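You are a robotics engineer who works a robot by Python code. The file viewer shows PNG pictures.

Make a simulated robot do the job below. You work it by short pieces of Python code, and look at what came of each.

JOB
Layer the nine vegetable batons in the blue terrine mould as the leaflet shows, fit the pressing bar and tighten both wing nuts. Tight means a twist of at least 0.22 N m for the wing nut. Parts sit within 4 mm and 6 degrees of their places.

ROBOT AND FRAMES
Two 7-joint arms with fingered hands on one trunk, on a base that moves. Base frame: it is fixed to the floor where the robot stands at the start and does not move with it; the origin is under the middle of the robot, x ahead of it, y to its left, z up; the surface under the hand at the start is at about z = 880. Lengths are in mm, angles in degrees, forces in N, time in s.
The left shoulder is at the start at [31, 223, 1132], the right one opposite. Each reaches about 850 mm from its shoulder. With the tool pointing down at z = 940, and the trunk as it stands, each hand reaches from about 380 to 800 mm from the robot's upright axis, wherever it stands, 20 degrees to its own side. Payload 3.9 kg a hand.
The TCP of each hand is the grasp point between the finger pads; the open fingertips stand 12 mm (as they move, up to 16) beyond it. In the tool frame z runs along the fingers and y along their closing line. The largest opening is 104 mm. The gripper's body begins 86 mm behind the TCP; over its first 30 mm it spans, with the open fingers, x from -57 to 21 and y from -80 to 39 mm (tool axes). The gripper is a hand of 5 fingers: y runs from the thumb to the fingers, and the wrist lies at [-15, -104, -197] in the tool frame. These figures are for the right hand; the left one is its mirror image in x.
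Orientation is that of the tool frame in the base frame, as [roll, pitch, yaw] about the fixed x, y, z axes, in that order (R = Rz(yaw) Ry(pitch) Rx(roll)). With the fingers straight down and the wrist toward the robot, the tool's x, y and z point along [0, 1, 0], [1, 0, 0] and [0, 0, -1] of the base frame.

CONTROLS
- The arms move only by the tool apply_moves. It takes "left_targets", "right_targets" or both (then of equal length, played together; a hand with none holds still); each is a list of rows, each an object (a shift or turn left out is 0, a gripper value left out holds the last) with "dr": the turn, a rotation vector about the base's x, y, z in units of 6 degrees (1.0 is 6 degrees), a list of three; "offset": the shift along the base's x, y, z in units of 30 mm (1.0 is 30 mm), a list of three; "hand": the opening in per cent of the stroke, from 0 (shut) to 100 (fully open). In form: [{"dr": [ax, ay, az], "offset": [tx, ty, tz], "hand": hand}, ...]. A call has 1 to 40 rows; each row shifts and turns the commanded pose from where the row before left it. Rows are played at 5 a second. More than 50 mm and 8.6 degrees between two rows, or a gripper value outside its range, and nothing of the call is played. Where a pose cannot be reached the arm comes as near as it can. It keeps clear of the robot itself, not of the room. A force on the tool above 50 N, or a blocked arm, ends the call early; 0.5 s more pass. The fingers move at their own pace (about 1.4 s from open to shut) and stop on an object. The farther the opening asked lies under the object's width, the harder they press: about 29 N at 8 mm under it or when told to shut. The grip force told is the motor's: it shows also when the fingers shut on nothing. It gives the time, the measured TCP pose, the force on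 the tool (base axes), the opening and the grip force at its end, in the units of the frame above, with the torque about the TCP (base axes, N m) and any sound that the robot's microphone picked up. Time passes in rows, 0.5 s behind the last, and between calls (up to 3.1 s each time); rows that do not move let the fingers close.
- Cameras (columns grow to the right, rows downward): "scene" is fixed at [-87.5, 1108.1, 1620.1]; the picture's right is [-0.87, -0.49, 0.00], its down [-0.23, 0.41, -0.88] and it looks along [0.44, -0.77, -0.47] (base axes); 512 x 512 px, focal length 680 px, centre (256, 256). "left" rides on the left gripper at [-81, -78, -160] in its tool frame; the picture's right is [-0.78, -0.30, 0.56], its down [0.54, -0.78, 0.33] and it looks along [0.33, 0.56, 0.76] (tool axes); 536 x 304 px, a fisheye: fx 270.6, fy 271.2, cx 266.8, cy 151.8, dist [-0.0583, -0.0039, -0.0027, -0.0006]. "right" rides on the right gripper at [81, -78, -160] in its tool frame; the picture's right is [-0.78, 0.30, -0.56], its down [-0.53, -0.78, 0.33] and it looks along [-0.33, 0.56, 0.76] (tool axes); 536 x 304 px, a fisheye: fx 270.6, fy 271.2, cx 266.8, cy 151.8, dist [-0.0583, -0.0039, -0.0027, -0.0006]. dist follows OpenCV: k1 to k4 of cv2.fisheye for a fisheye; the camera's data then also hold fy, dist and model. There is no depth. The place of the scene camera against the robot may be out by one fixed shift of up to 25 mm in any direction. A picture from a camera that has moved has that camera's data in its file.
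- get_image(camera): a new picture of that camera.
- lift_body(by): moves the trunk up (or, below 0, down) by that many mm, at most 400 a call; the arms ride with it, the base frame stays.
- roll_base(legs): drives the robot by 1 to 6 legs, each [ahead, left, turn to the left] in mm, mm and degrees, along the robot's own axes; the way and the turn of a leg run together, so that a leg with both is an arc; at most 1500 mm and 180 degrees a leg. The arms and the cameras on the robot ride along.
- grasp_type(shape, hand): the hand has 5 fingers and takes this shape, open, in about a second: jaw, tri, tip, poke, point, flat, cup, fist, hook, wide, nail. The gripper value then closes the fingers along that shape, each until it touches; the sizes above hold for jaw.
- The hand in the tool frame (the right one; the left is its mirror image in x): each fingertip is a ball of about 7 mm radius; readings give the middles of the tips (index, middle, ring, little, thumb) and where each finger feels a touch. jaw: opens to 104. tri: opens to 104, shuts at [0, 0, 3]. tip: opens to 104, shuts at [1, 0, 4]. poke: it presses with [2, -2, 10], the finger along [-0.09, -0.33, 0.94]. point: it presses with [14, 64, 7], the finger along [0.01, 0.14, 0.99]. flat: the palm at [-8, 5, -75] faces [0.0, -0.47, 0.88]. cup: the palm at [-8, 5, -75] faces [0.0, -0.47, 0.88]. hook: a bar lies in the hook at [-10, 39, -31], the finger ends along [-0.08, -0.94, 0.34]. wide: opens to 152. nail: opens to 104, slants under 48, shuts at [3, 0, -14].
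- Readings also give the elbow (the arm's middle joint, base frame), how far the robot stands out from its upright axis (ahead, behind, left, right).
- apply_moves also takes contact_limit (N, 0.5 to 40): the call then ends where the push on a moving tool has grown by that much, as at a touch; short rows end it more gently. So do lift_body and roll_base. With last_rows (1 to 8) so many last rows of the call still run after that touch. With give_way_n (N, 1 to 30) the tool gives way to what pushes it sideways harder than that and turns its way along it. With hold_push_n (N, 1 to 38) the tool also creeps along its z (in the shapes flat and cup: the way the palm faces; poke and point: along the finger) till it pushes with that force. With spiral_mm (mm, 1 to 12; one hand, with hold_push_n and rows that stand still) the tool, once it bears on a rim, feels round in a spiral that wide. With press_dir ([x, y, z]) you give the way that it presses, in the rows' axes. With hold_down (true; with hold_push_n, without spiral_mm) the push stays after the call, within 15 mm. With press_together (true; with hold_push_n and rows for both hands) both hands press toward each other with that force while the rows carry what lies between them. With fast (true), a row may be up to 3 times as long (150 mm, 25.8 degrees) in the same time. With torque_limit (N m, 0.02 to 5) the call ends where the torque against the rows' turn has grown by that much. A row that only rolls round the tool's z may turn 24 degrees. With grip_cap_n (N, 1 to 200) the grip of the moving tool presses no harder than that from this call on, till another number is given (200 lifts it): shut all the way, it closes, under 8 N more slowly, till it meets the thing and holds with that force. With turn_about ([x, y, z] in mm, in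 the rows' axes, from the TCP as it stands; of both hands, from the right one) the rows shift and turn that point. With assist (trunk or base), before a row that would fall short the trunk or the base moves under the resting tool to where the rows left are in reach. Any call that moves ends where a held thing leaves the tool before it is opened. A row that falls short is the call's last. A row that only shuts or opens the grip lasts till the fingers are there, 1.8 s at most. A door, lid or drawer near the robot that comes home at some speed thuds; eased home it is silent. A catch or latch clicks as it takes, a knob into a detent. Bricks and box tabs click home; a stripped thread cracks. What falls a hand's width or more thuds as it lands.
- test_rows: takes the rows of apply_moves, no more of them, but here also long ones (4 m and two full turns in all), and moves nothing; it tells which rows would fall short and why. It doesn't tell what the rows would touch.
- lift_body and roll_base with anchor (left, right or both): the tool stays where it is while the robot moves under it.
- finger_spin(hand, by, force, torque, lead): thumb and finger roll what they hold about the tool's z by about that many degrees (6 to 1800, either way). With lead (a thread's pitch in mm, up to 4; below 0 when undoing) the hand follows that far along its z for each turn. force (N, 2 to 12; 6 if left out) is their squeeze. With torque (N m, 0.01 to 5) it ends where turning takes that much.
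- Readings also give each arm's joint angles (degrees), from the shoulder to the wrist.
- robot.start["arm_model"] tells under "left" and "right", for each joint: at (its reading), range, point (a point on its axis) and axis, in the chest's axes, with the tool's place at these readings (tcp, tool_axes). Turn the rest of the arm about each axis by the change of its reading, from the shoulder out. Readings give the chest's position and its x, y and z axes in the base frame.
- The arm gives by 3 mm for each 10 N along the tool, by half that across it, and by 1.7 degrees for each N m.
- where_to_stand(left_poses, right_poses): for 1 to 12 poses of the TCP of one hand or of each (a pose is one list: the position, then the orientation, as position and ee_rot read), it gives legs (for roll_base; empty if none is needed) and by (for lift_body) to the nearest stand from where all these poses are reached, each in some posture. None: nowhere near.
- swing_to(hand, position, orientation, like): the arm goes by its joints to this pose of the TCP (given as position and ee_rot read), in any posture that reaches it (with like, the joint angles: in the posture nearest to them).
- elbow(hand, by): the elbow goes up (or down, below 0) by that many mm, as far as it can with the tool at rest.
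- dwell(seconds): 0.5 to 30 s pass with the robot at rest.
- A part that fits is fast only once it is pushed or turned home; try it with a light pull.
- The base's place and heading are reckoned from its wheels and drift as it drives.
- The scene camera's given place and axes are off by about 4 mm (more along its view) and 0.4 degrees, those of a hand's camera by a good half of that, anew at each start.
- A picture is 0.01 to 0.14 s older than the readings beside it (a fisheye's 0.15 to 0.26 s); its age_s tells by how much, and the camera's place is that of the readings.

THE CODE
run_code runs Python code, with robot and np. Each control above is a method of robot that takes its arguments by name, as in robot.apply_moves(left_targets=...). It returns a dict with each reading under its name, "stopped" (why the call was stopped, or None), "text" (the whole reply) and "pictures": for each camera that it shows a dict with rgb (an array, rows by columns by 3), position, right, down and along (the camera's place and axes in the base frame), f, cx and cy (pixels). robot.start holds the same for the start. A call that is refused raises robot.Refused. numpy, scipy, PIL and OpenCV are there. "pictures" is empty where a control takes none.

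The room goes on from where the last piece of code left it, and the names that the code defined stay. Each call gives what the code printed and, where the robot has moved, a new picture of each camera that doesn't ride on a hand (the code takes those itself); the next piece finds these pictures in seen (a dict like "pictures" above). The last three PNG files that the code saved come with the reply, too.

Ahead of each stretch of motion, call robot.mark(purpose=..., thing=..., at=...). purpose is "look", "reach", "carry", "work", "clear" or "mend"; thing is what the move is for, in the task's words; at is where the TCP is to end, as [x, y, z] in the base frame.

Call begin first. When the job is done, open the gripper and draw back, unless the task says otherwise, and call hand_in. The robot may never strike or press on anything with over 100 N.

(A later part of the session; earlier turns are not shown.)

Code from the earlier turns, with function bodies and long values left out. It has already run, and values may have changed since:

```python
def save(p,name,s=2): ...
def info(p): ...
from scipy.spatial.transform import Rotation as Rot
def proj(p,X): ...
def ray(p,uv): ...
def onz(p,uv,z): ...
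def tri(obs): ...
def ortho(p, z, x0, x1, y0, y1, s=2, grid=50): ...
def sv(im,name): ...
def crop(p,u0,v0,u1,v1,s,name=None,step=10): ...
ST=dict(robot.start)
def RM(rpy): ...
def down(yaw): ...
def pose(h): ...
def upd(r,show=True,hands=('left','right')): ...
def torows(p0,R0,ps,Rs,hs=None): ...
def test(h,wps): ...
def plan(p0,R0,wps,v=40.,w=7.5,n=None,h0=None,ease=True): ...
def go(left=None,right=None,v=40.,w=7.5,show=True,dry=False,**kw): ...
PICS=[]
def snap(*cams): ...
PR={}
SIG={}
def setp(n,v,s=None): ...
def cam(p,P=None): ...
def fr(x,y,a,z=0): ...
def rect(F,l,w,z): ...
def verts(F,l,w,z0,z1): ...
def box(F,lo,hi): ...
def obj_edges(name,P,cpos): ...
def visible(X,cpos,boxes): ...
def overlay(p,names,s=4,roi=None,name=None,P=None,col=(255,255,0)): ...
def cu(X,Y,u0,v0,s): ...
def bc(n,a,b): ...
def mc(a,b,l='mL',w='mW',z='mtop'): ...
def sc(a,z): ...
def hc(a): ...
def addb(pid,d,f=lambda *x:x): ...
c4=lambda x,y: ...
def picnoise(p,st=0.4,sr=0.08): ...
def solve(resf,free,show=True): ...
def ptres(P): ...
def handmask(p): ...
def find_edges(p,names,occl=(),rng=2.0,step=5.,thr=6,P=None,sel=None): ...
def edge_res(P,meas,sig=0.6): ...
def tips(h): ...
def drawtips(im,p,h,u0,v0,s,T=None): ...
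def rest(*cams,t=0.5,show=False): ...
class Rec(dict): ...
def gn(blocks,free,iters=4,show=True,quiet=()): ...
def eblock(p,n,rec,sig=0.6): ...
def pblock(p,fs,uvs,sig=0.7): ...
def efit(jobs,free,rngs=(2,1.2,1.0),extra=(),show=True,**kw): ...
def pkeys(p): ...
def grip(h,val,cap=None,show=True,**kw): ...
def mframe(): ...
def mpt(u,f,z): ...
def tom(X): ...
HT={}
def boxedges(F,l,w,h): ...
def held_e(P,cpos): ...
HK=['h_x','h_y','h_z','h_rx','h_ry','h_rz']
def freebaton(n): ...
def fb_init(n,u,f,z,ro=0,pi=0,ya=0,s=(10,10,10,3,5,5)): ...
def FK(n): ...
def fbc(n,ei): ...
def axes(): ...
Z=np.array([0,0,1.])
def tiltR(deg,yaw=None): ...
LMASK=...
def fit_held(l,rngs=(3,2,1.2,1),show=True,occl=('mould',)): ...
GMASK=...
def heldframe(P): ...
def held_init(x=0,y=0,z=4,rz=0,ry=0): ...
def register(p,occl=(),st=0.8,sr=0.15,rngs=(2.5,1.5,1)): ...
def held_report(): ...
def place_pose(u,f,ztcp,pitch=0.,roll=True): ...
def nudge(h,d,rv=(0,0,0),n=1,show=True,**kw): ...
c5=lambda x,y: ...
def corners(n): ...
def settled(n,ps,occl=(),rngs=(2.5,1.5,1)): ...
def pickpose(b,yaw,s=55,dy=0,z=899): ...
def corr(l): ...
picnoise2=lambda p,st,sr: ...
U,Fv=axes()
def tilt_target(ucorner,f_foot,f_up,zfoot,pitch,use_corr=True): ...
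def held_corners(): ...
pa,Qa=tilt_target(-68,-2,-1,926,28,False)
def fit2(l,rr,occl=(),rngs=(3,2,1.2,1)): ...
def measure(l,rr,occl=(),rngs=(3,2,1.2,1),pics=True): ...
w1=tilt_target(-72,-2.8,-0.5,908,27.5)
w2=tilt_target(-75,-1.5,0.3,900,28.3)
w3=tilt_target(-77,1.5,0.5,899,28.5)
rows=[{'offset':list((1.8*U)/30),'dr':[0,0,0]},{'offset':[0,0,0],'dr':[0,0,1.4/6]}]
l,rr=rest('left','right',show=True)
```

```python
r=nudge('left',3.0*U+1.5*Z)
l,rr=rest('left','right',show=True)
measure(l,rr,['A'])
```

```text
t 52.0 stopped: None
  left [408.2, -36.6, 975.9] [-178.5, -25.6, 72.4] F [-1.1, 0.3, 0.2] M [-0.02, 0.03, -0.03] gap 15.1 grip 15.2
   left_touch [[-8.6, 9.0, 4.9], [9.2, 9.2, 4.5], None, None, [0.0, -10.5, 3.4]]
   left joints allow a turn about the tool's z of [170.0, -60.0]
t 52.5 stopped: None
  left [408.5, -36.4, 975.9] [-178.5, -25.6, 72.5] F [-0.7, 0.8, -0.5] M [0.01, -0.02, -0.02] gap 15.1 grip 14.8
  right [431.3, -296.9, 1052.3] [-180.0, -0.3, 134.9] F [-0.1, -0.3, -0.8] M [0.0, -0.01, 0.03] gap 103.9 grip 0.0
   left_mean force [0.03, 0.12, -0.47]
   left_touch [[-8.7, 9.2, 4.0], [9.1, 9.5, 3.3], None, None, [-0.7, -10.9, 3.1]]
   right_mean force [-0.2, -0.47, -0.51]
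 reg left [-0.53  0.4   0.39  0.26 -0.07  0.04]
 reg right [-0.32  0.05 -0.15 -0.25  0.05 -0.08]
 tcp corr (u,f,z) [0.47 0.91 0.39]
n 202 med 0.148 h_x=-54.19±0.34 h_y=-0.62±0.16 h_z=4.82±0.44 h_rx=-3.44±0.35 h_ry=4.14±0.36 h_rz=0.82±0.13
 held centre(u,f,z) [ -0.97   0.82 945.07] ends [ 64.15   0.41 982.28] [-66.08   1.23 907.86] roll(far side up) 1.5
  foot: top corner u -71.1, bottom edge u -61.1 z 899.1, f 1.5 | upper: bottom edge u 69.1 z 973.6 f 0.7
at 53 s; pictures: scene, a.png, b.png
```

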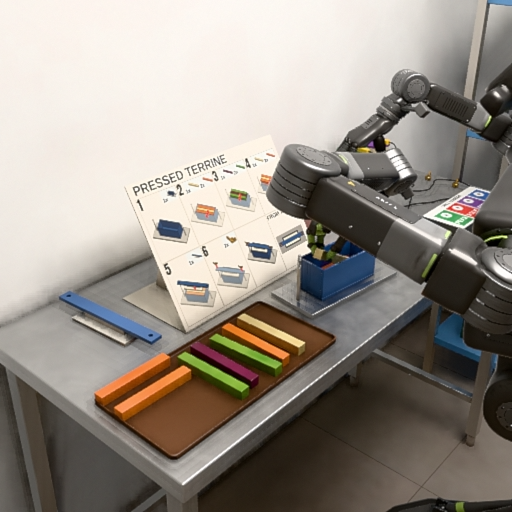

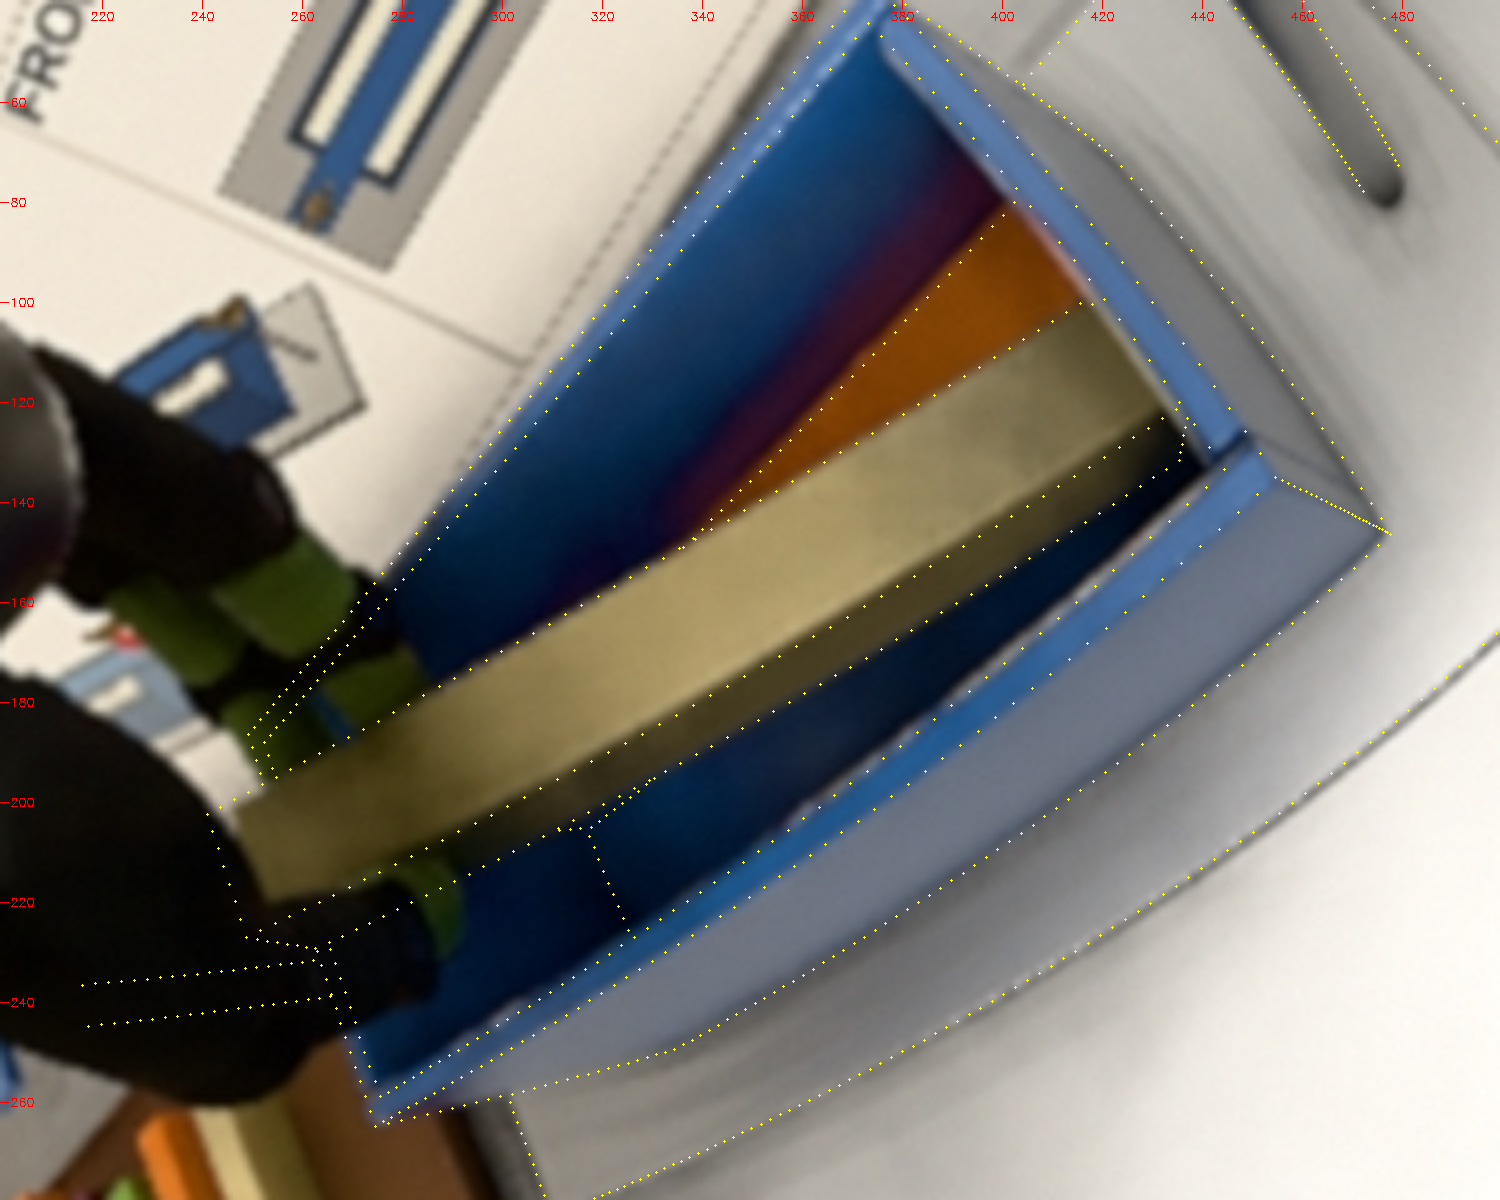

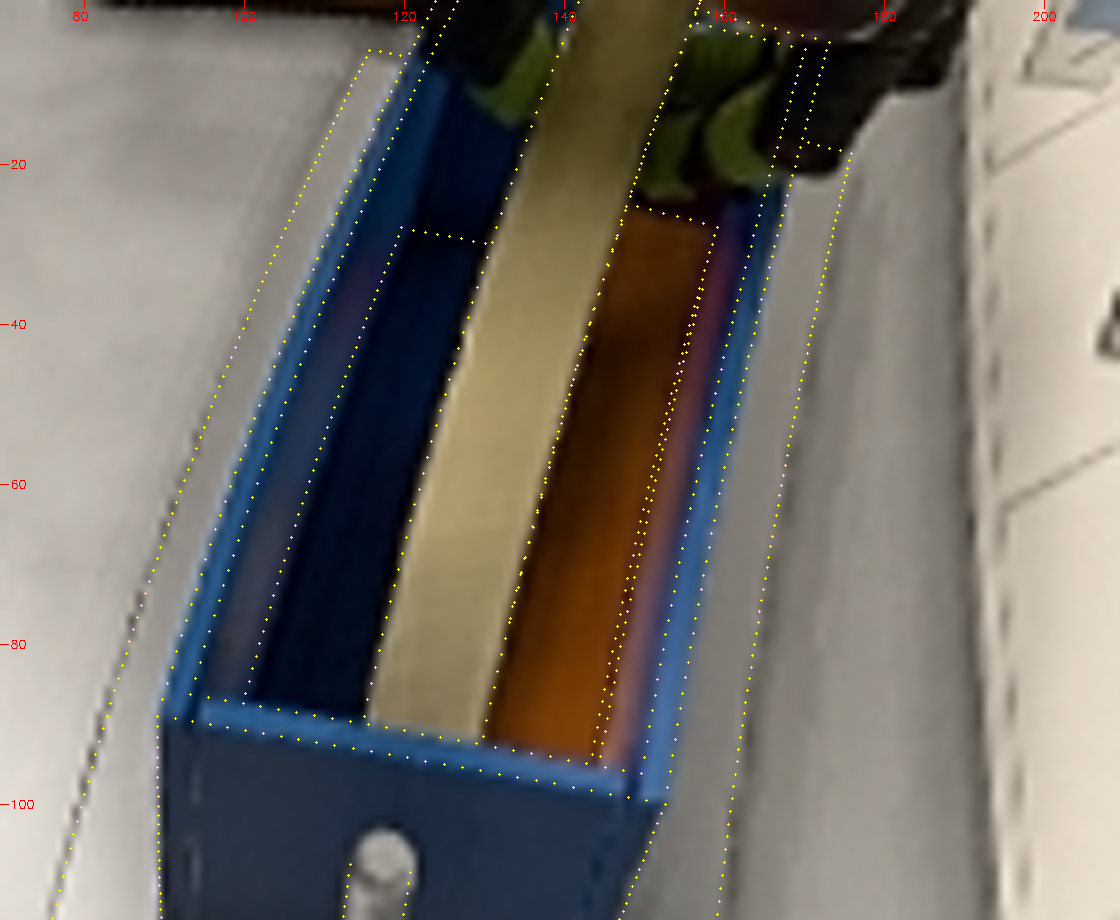

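```python
r=nudge('left',-3.0*U-1.0*Z,contact_limit=3)
robot.mark(purpose='clear',thing='yellow baton',at=list(pose('left')[0]))
r=grip('left',28)
def after(n,f,z,others):
    l,rr=rest('left','right',show=True)
    fb_init(n,1.5,f,z,s=(3,3,2,1,1,2))
    l['maskpoly']=LMASK
    register(l,[n]+others); register(rr,[n]+others)
    overlay(l,[n,'mould']+others,5,(200,40,500,280),'a.png'); overlay(rr,[n,'mould']+others,8,(70,0,210,115),'b.png')
    return l,rr
l,rr=after('M',0.5,907,['A'])
```

```text
t 53.2 stopped: None
  left [406.2, -38.4, 974.8] [-178.6, -25.6, 72.5] F [-0.2, 1.0, 0.4] M [0.02, -0.02, -0.02] gap 15.1 grip 15.3
   left_touch [[-9.4, 9.4, 3.6], [8.7, 9.0, 3.7], None, None, [0.2, -10.6, 3.2]]
   left joints allow a turn about the tool's z of [170.0, -60.0]
t 54.8 stopped: None
  left [406.6, -39.2, 974.2] [-178.5, -25.6, 72.5] F [-0.1, 0.1, 0.5] M [-0.01, -0.01, 0.01] gap 28.0 grip 0.0
   left_mean force [0.23, 0.47, 0.02]
   right_mean force [0.16, 0.05, 0.12]
   left joints allow a turn about the tool's z of [170.0, -60.0]
  tips [[-9.1, 21.7, 4.3], [9.0, 20.8, 4.4], [25.0, -7.6, -56.8], [36.4, -7.9, -64.1], [0.3, -22.1, 2.8]]
t 55.3 stopped: None
  left [406.7, -39.1, 974.2] [-178.5, -25.6, 72.5] F [0.4, 0.5, 0.2] M [0.03, 0.01, -0.04] gap 28.1 grip 0.0
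  right [431.3, -296.9, 1052.3] [-180.0, -0.3, 134.9] F [-0.8, -0.1, -0.6] M [0.03, -0.01, -0.01] gap 103.9 grip 0.1
   left_mean force [-0.21, -0.06, 0.17]
   right_mean force [-0.01, -0.01, -0.01]
 reg left [ 0.07  0.36  1.2   0.14  0.01 -0.12]
 reg right [-0.19  0.25 -0.22 -0.21  0.04 -0.03]
at 55 s; pictures: scene, a.png, b.png
```

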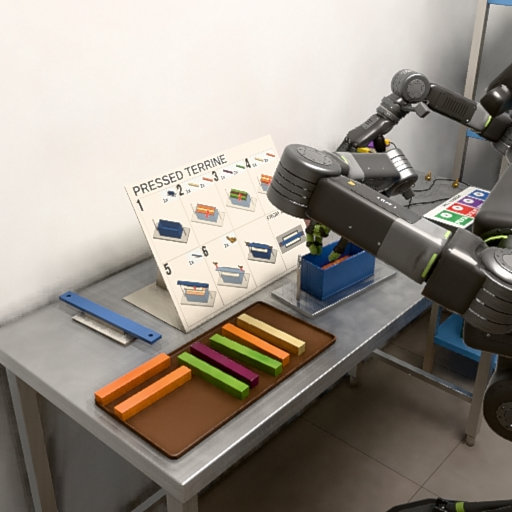

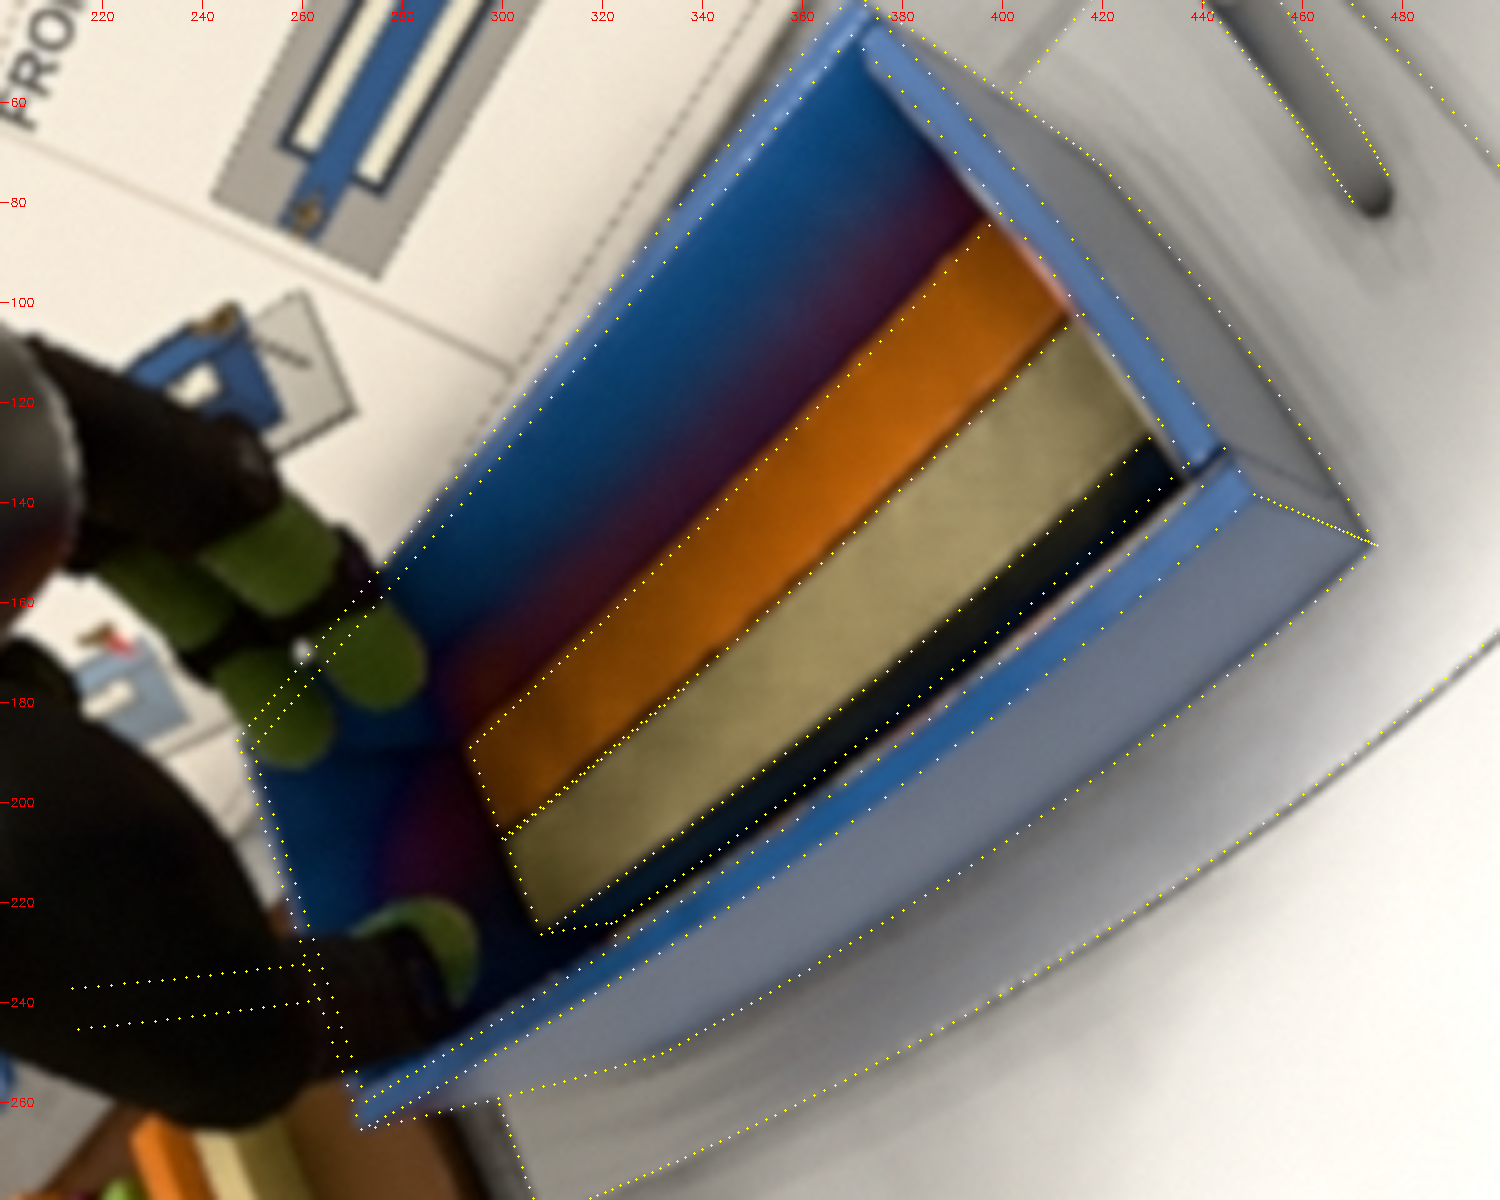

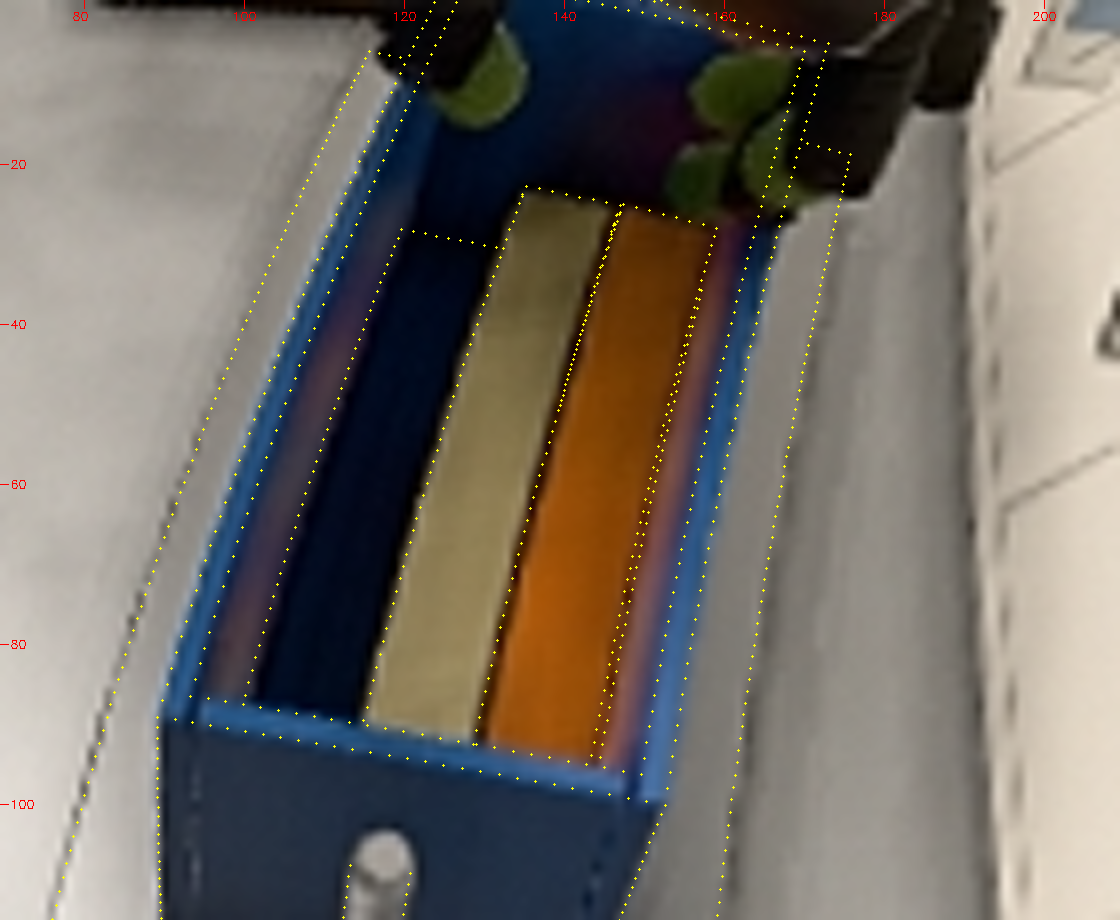

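```python
settled('M',[l,rr],['A']); settled('A',[l,rr],['M'])
g,Qg=pickpose('O1',PR['O1_a'],54,0.5,899.5); print(g)
p0,Q0=pose('left')
robot.mark(purpose='reach',thing='orange baton',at=list(g))
wps=[(p0+[0,0,50],tiltR(17),30),([445,90,1035],down(73)),(g+[-25,-70,95],down(77)),(g+[0,0,32],Qg)]
go(left=wps,dry=True,v=45)
r=go(left=wps,v=45)
def hover_check(names,occl=()):
    l=rest('left'); l['maskpoly']=LMASK; picnoise(l,1.2,0.15)
    efit([(l,names,occl)],pkeys(l),rngs=(4,2.5,1.5,1),show=False); print('corr',corr(l))
    sv(drawtips(overlay(l,names,4,(170,0,536,304)),l,'left',170,0,4),'a.png')
    return l
l=hover_check(['O1','O2','G1','P'])
```

```text
n 155 med 0.205 M_u=0.32±0.68 M_f=-0.37±0.18 M_z=908.72±0.35 M_ro=2.94±0.69 M_pi=0.17±0.49 M_ya=0.25±0.18
M top corners
 [[ 75.31 -10.22 919.05]
 [-74.69  -9.57 919.49]
 [-74.6   10.5  918.46]
 [ 75.39   9.86 918.02]]
n 175 med 0.163 A_u=-2.37±0.58 A_f=19.72±0.17 A_z=911.07±0.26 A_ro=-3.62±0.60 A_pi=-0.42±0.37 A_ya=0.33±0.18
A top corners
 [[ 72.5    8.62 921.01]
 [-77.49   9.48 919.92]
 [-77.39  29.54 921.19]
 [ 72.6   28.68 922.28]]
[570.57 457.48 899.5 ]
17 every row is in reach
left fingertips at the last pose, as now bent (base frame): [[590.0, 444.0, 927.0], [593.0, 461.0, 927.0], [568.0, 483.0, 986.0], [570.0, 495.0, 993.0], [549.0, 461.0, 928.0]]
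t 59.7 stopped: None
  left [570.3, 456.5, 932.1] [179.6, 0.1, 78.3] F [-0.1, -0.4, -0.2] M [0.01, 0.0, 0.02] gap 29.8 grip 0.1
   left joints allow a turn about the tool's z of [60.0, -150.0]
corr (array([ 1.15, -0.66,  1.73]), array([-0.13, -0.08, -0.05]))
at 60 s; pictures: scene, a.png
```

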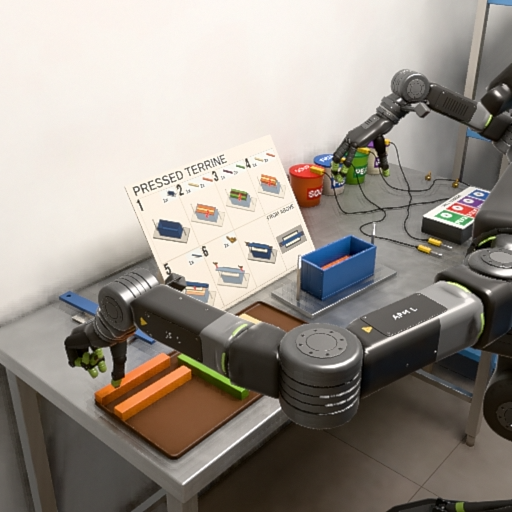

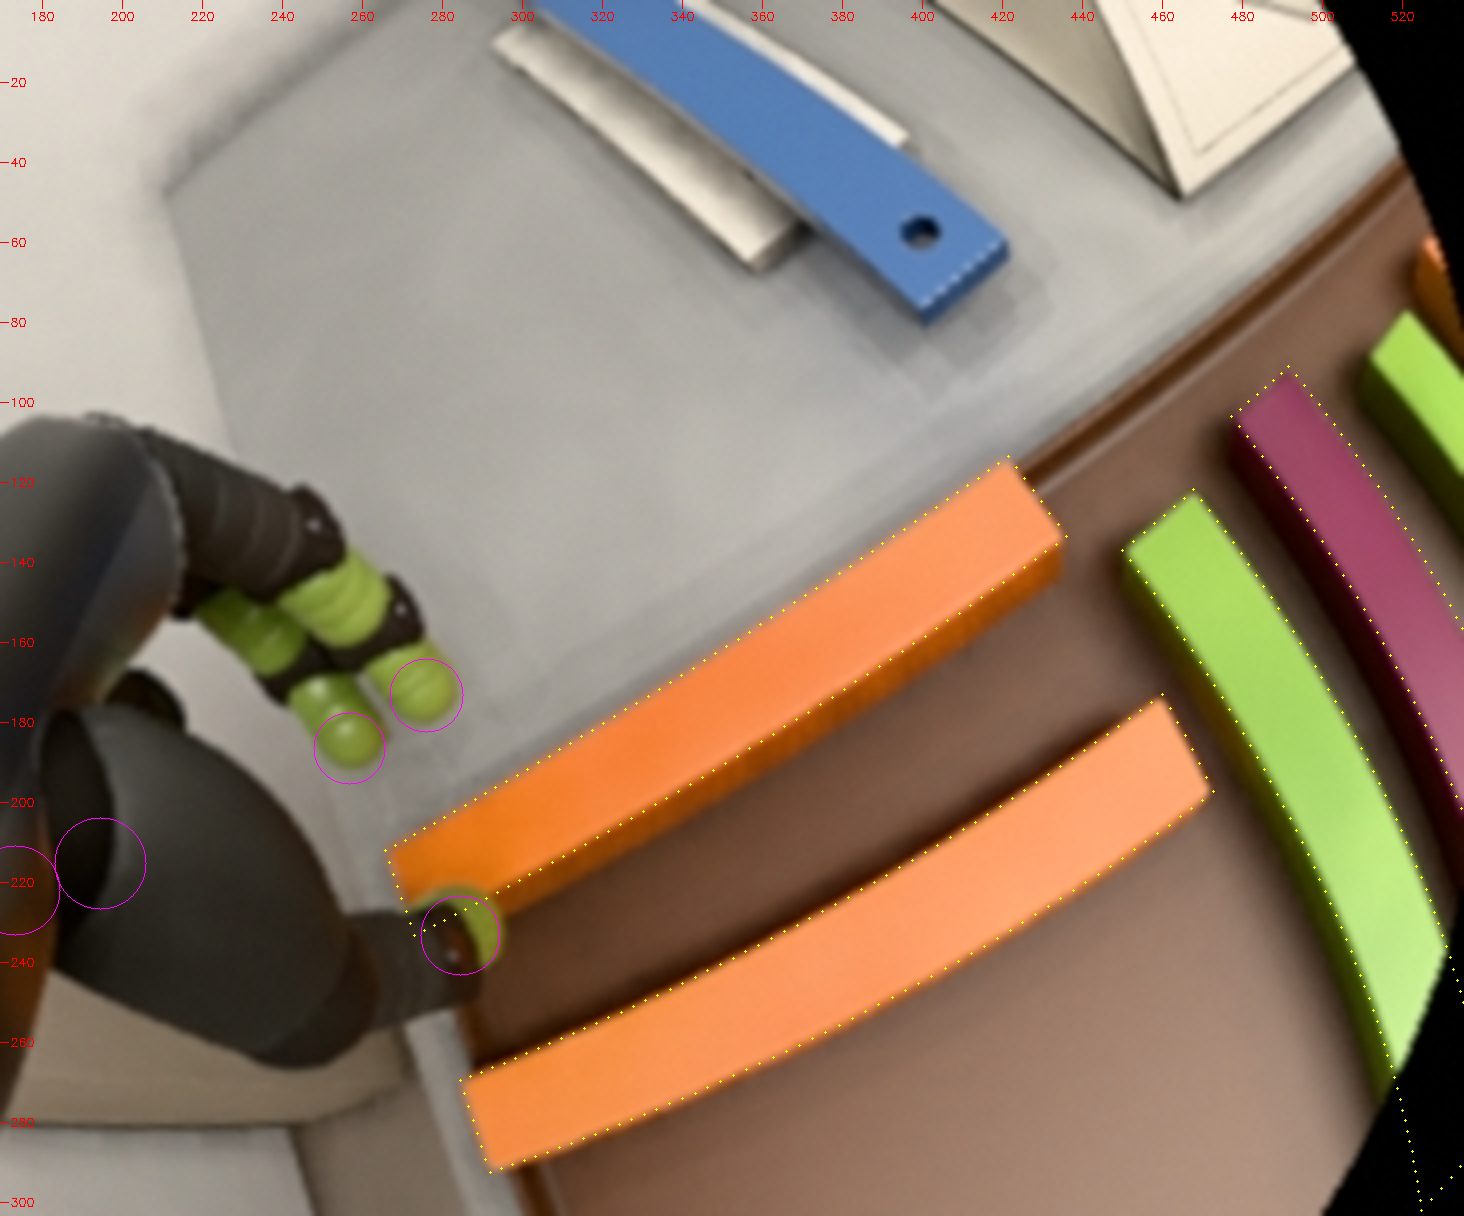

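```python
fb_init('A',1.6,20.8,907.5);fb_init('M',1.6,0,907.5)
g,Qg=pickpose('O1',PR['O1_a'],54,0.5,900.5); g=g-corr(l)[0]*0.8; print(g)
r=go(left=[(g,Qg)],v=16,contact_limit=4)
r=grip('left',0,15)
assert 12<r['left_finger_gap']<19 and all(r['left_touch'][i] is not None for i in(0,1,4))
held_init(-54,0,5.5,0,3)
pa,Qa=tilt_target(-66,-19,-19,928,29,False); print(tom(pa),Qa.as_euler('xyz',degrees=True))
p0,Q0=pose('left')
robot.mark(purpose='carry',thing='orange baton',at=list(mpt(38,-22,978)))
wps=[(p0+[-2,0,45],Q0),([510,380,1015],down(77)),([440,150,1052],down(73)),(mpt(75,-19,1046),tiltR(6)),(pa+[0,0,18],tiltR(19)),(pa,Qa)]
r=go(left=wps,w=7)
l,rr=rest('left','right',show=True)
measure(l,rr,['A','M'])
```

```text
[569.65 458.   899.11]
t 62.0 stopped: None
  left [568.2, 458.4, 898.7] [179.9, -0.2, 78.2] F [0.4, 0.1, 0.7] M [-0.01, 0.0, 0.0] gap 29.8 grip 0.1
   left joints allow a turn about the tool's z of [60.0, -150.0]
t 63.8 stopped: None
  left [569.4, 458.7, 901.9] [179.9, -0.2, 78.3] F [-0.5, 0.3, 3.5] M [0.04, -0.09, 0.05] gap 19.0 grip 15.3
   left_mean force [0.32, -0.11, 1.71]
   left_touch [[-9.5, 10.8, 6.2], [6.7, 12.7, 8.0], None, None, [0.0, -9.7, 2.6]]
   right_mean force [-0.09, 0.06, 0.04]
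   left joints allow a turn about the tool's z of [60.0, -150.0]
  tips [[-9.2, 15.7, 4.2], [9.3, 14.6, 3.2], [24.2, -6.2, -63.0], [36.3, -7.5, -68.2], [-0.3, -15.0, 2.5]]
Traceback (most recent call last):
  File "code42", line 6, in <module>
    assert 12<r['left_finger_gap']<19 and all(r['left_touch'][i] is not None for i in(0,1,4))
           ^^^^^^^^^^^^^^^^^^^^^^^^^^^^^^^^^^^^^^^^^^^^^^^^^^^^^^^^^^^^^^^^^^^^^^^^^^^^^^^^^^
AssertionError
at 64 s; pictures: scene
```

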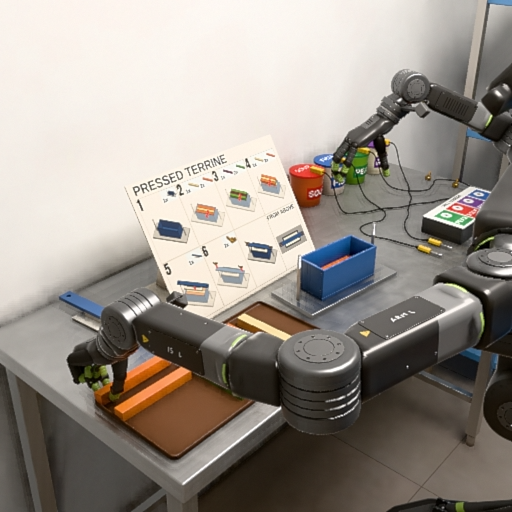

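```python
l,s=rest('left','scene',show=True); print(ST['left_fingertips'],tips('left'))
l['maskpoly']=GMASK; picnoise(l,1.2,0.15)
efit([(l,['O2','G1','P','bar'])],pkeys(l),rngs=(3,2,1.5,1),show=False); print('corr',corr(l))
sv(drawtips(overlay(l,['O1','O2'],6,(220,70,460,270)),dict(l,id=-1),'left',220,70,6),'a.png')
sv(drawtips(overlay(s,['O1','O2'],10,(55,335,175,430)),s,'left',55,335,10),'b.png')
crop(PICS[0],80,340,200,440,10,'c.png')
```

```text
t 64.3 stopped: None
  left [569.4, 458.7, 901.9] [179.9, -0.2, 78.3] F [-0.2, -0.4, 4.4] M [0.04, -0.09, 0.01] gap 19.0 grip 15.6
  right [430.6, -295.5, 1054.3] [-179.9, -0.3, 134.9] F [0.0, 0.1, 0.4] M [-0.04, 0.0, 0.05] gap 103.9 grip 0.1
   left_mean force [-0.25, 0.3, 4.0]
   left_touch [[-9.0, 11.2, 4.8], [6.4, 13.0, 8.3], None, None, [-0.7, -9.6, 3.0]]
   right_mean force [0.46, 0.04, 0.02]
[[-9.2, 15.7, 4.2], [9.3, 14.6, 3.2], [24.9, -6.8, -64.5], [36.9, -4.2, -71.4], [-0.3, -15.0, 2.5]] [[582.92 446.52 897.7 ]
 [585.59 464.86 898.76]
 [567.63 484.26 966.47]
 [572.6  495.47 973.42]
 [554.66 461.46 899.37]]
corr (array([ 1.11, -1.79,  1.13]), array([-0.04,  0.14, -0.17]))
at 64 s; pictures: scene, a.png, b.png, c.png
```

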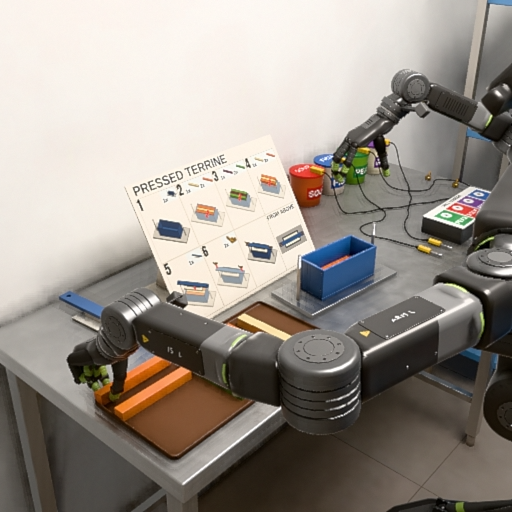

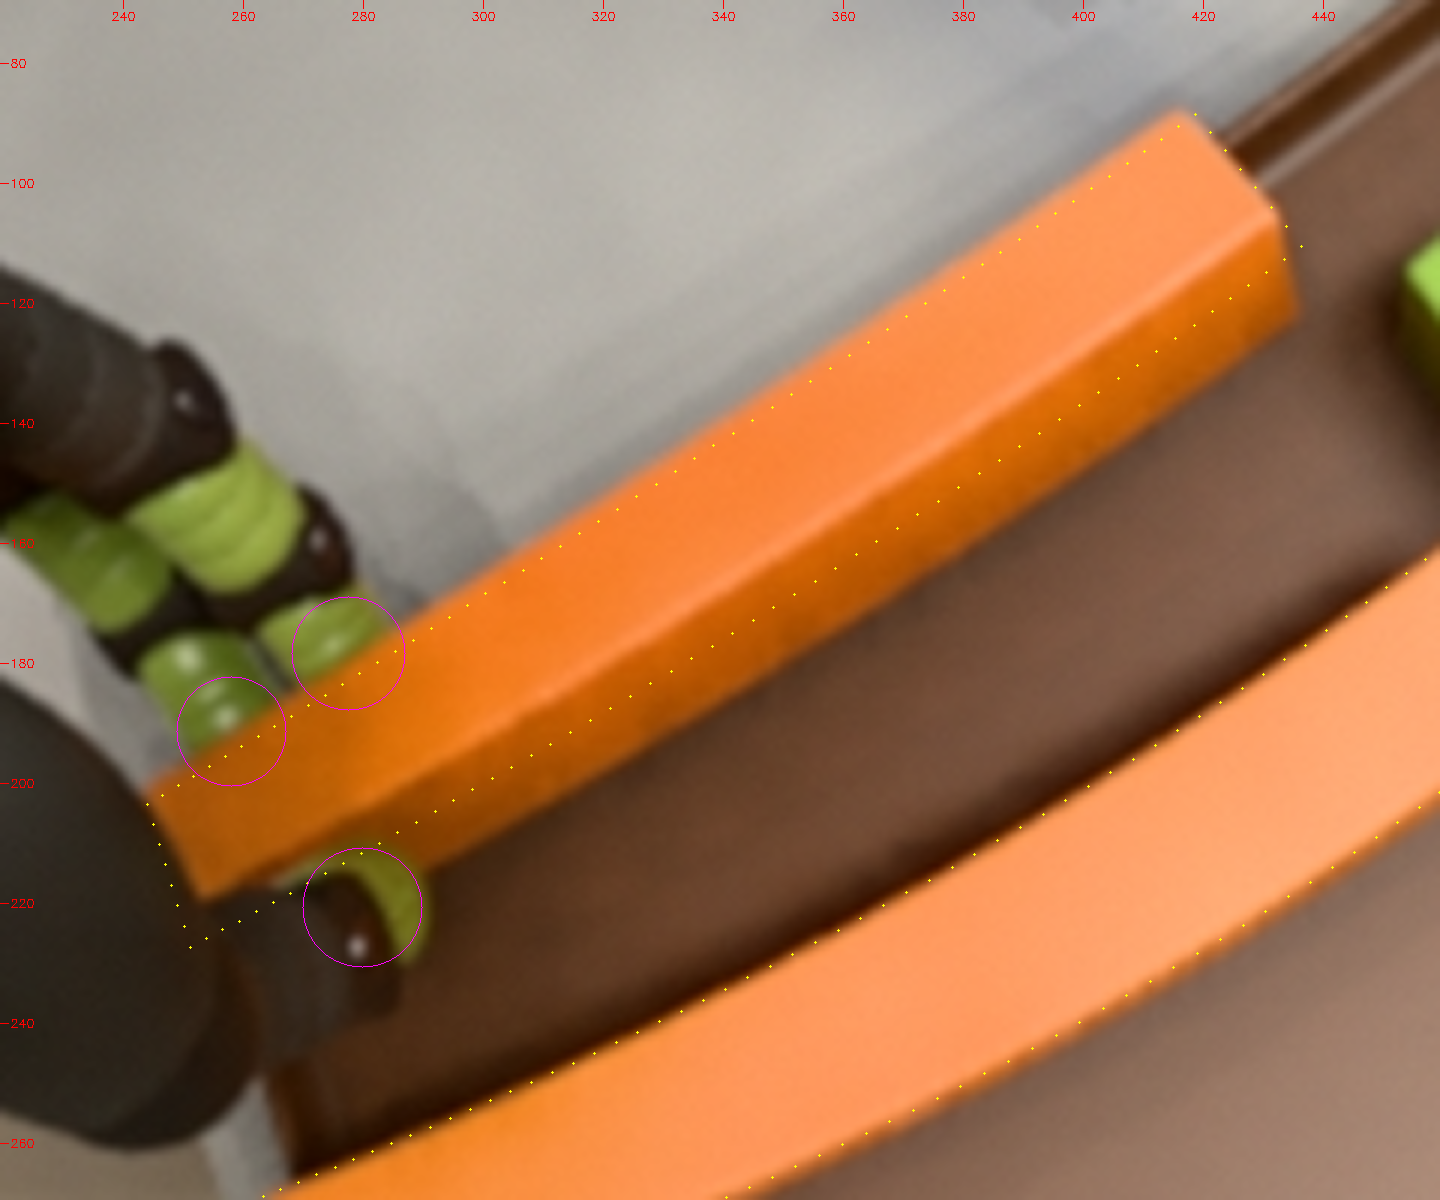

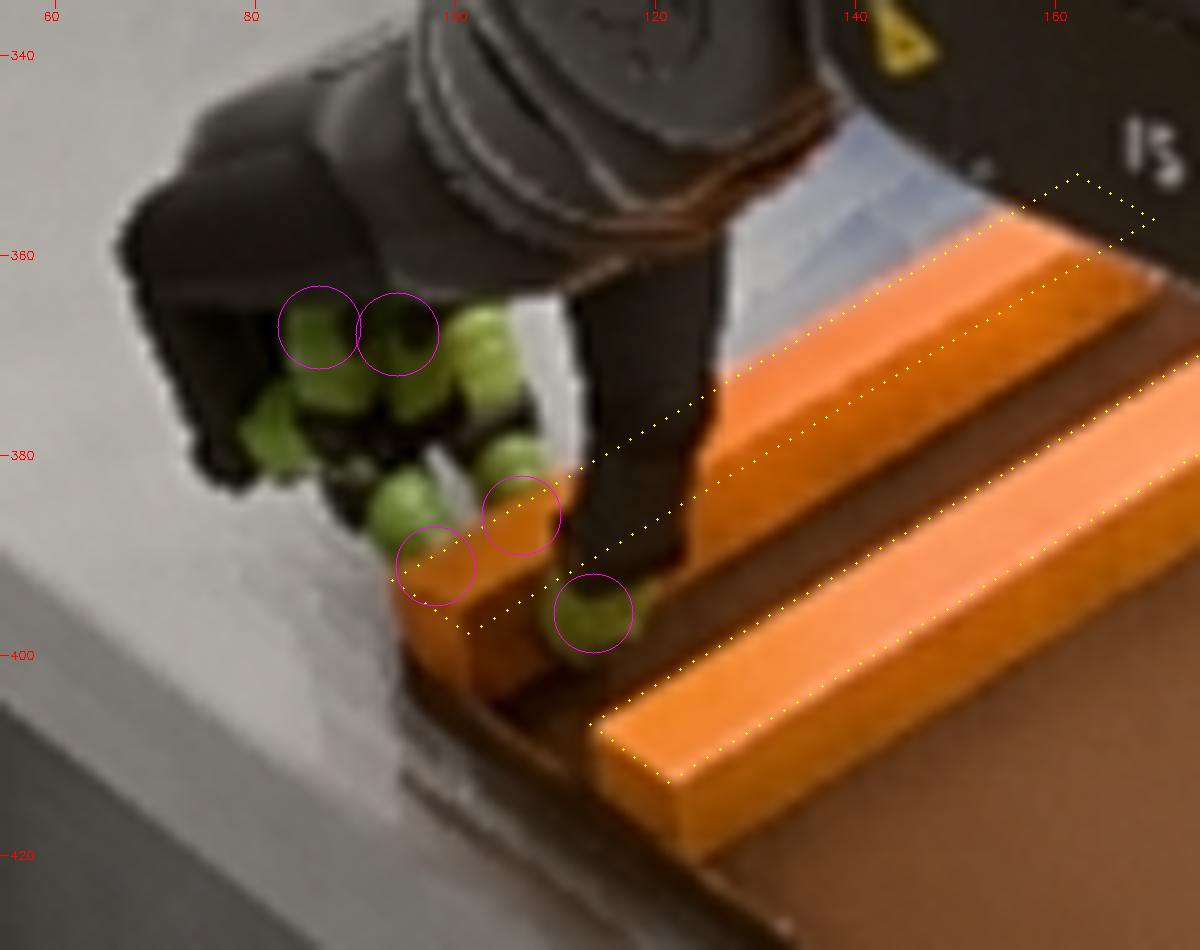

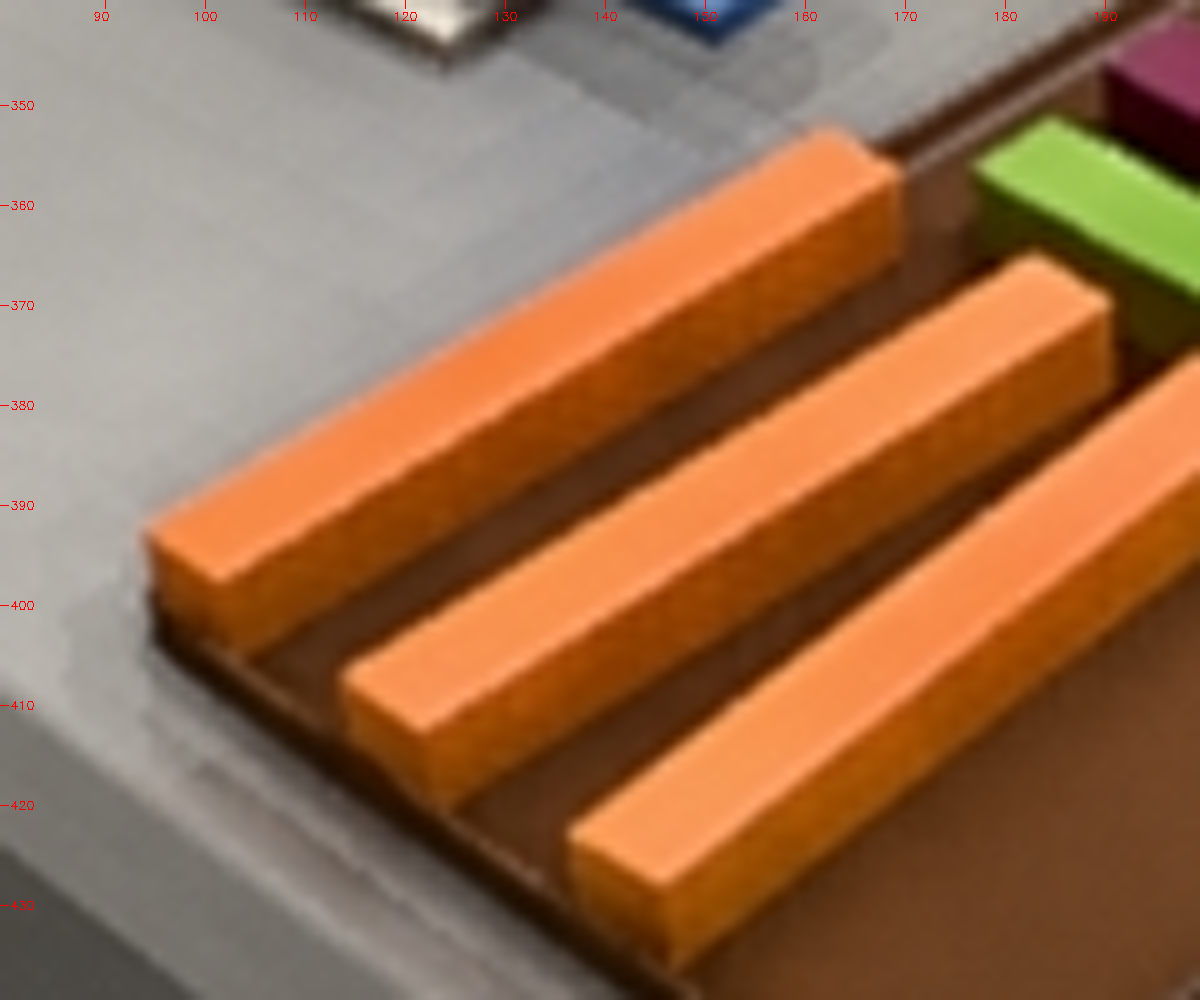

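```python
p0,Q0=pose('left'); ty=Q0.apply([0,1,0])
robot.mark(purpose='mend',thing='orange baton at the tray rim',at=list(p0-12*ty))
rows=[{'offset':list(4.5*Z/30)},{'offset':list(-6*ty/30)},{'offset':list(-6*ty/30)},{'offset':list(-2*Z/30)}]
r=upd(robot.apply_moves(left_targets=rows),hands=('left',))
r=grip('left',26)
l,s=rest('left','scene',show=True)
l['maskpoly']=LMASK; picnoise(l,1.2,0.15)
efit([(l,['G1','P','bar'])],pkeys(l),rngs=(3,2,1.5,1),show=False); print('corr',corr(l))
PR['O1_x']-=11*ty[0]; PR['O1_y']-=11*ty[1]
for k in('O1_x','O1_y','O1_a'): SIG[k]=(PR[k],5)
efit([(l,['O1','O2'])],['O1_x','O1_y','O1_a','O2_x','O2_y','O2_a'],rngs=(5,3,2,1))
sv(drawtips(overlay(l,['O1','O2','G1'],5,(220,50,500,304)),dict(l,id=-1),'left',220,50,5),'a.png')
```

```text
t 65.5 stopped: None
  left [558.3, 460.0, 900.7] [180.0, -0.2, 78.4] F [1.7, 0.2, 1.1] M [0.01, 0.0, 0.11] gap 17.5 grip 15.7
   left_touch [[-8.8, 11.9, 4.3], [5.5, 13.1, 10.7], None, None, [0.6, -8.5, 3.2]]
   left joints allow a turn about the tool's z of [70.0, -150.0]
t 67.0 stopped: None
  left [558.0, 460.6, 900.4] [-179.9, -0.1, 78.3] F [-0.1, 0.1, 0.5] M [0.01, -0.03, 0.0] gap 27.8 grip 0.1
   left_mean force [0.06, 0.18, 0.84]
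   right_mean force [-0.04, 0.0, 0.14]
   left joints allow a turn about the tool's z of [70.0, -150.0]
  tips [[-9.8, 19.8, 3.6], [8.0, 20.7, 4.5], [25.2, -5.8, -59.4], [35.8, -7.8, -66.4], [0.1, -20.6, 3.0]]
t 67.6 stopped: None
  left [558.1, 460.6, 900.6] [180.0, -0.1, 78.3] F [-0.6, -0.6, -0.4] M [0.02, 0.0, 0.0] gap 28.0 grip 0.1
  right [431.1, -295.1, 1054.3] [-179.9, -0.3, 134.9] F [0.3, -0.4, -0.7] M [-0.01, 0.0, 0.02] gap 103.9 grip 0.1
   left_mean force [-0.08, -0.24, 0.33]
   right_mean force [0.29, 0.13, 0.02]
corr (array([0.77, 1.04, 0.79]), array([ 0.04, -0.12, -0.14]))
n 74 med 0.197 O1_x=549.30±0.08 O1_y=408.02±0.22 O1_a=78.42±0.11 O2_x=501.27±0.13 O2_y=417.75±0.18 O2_a=78.28±0.25
at 68 s; pictures: scene, a.png
```

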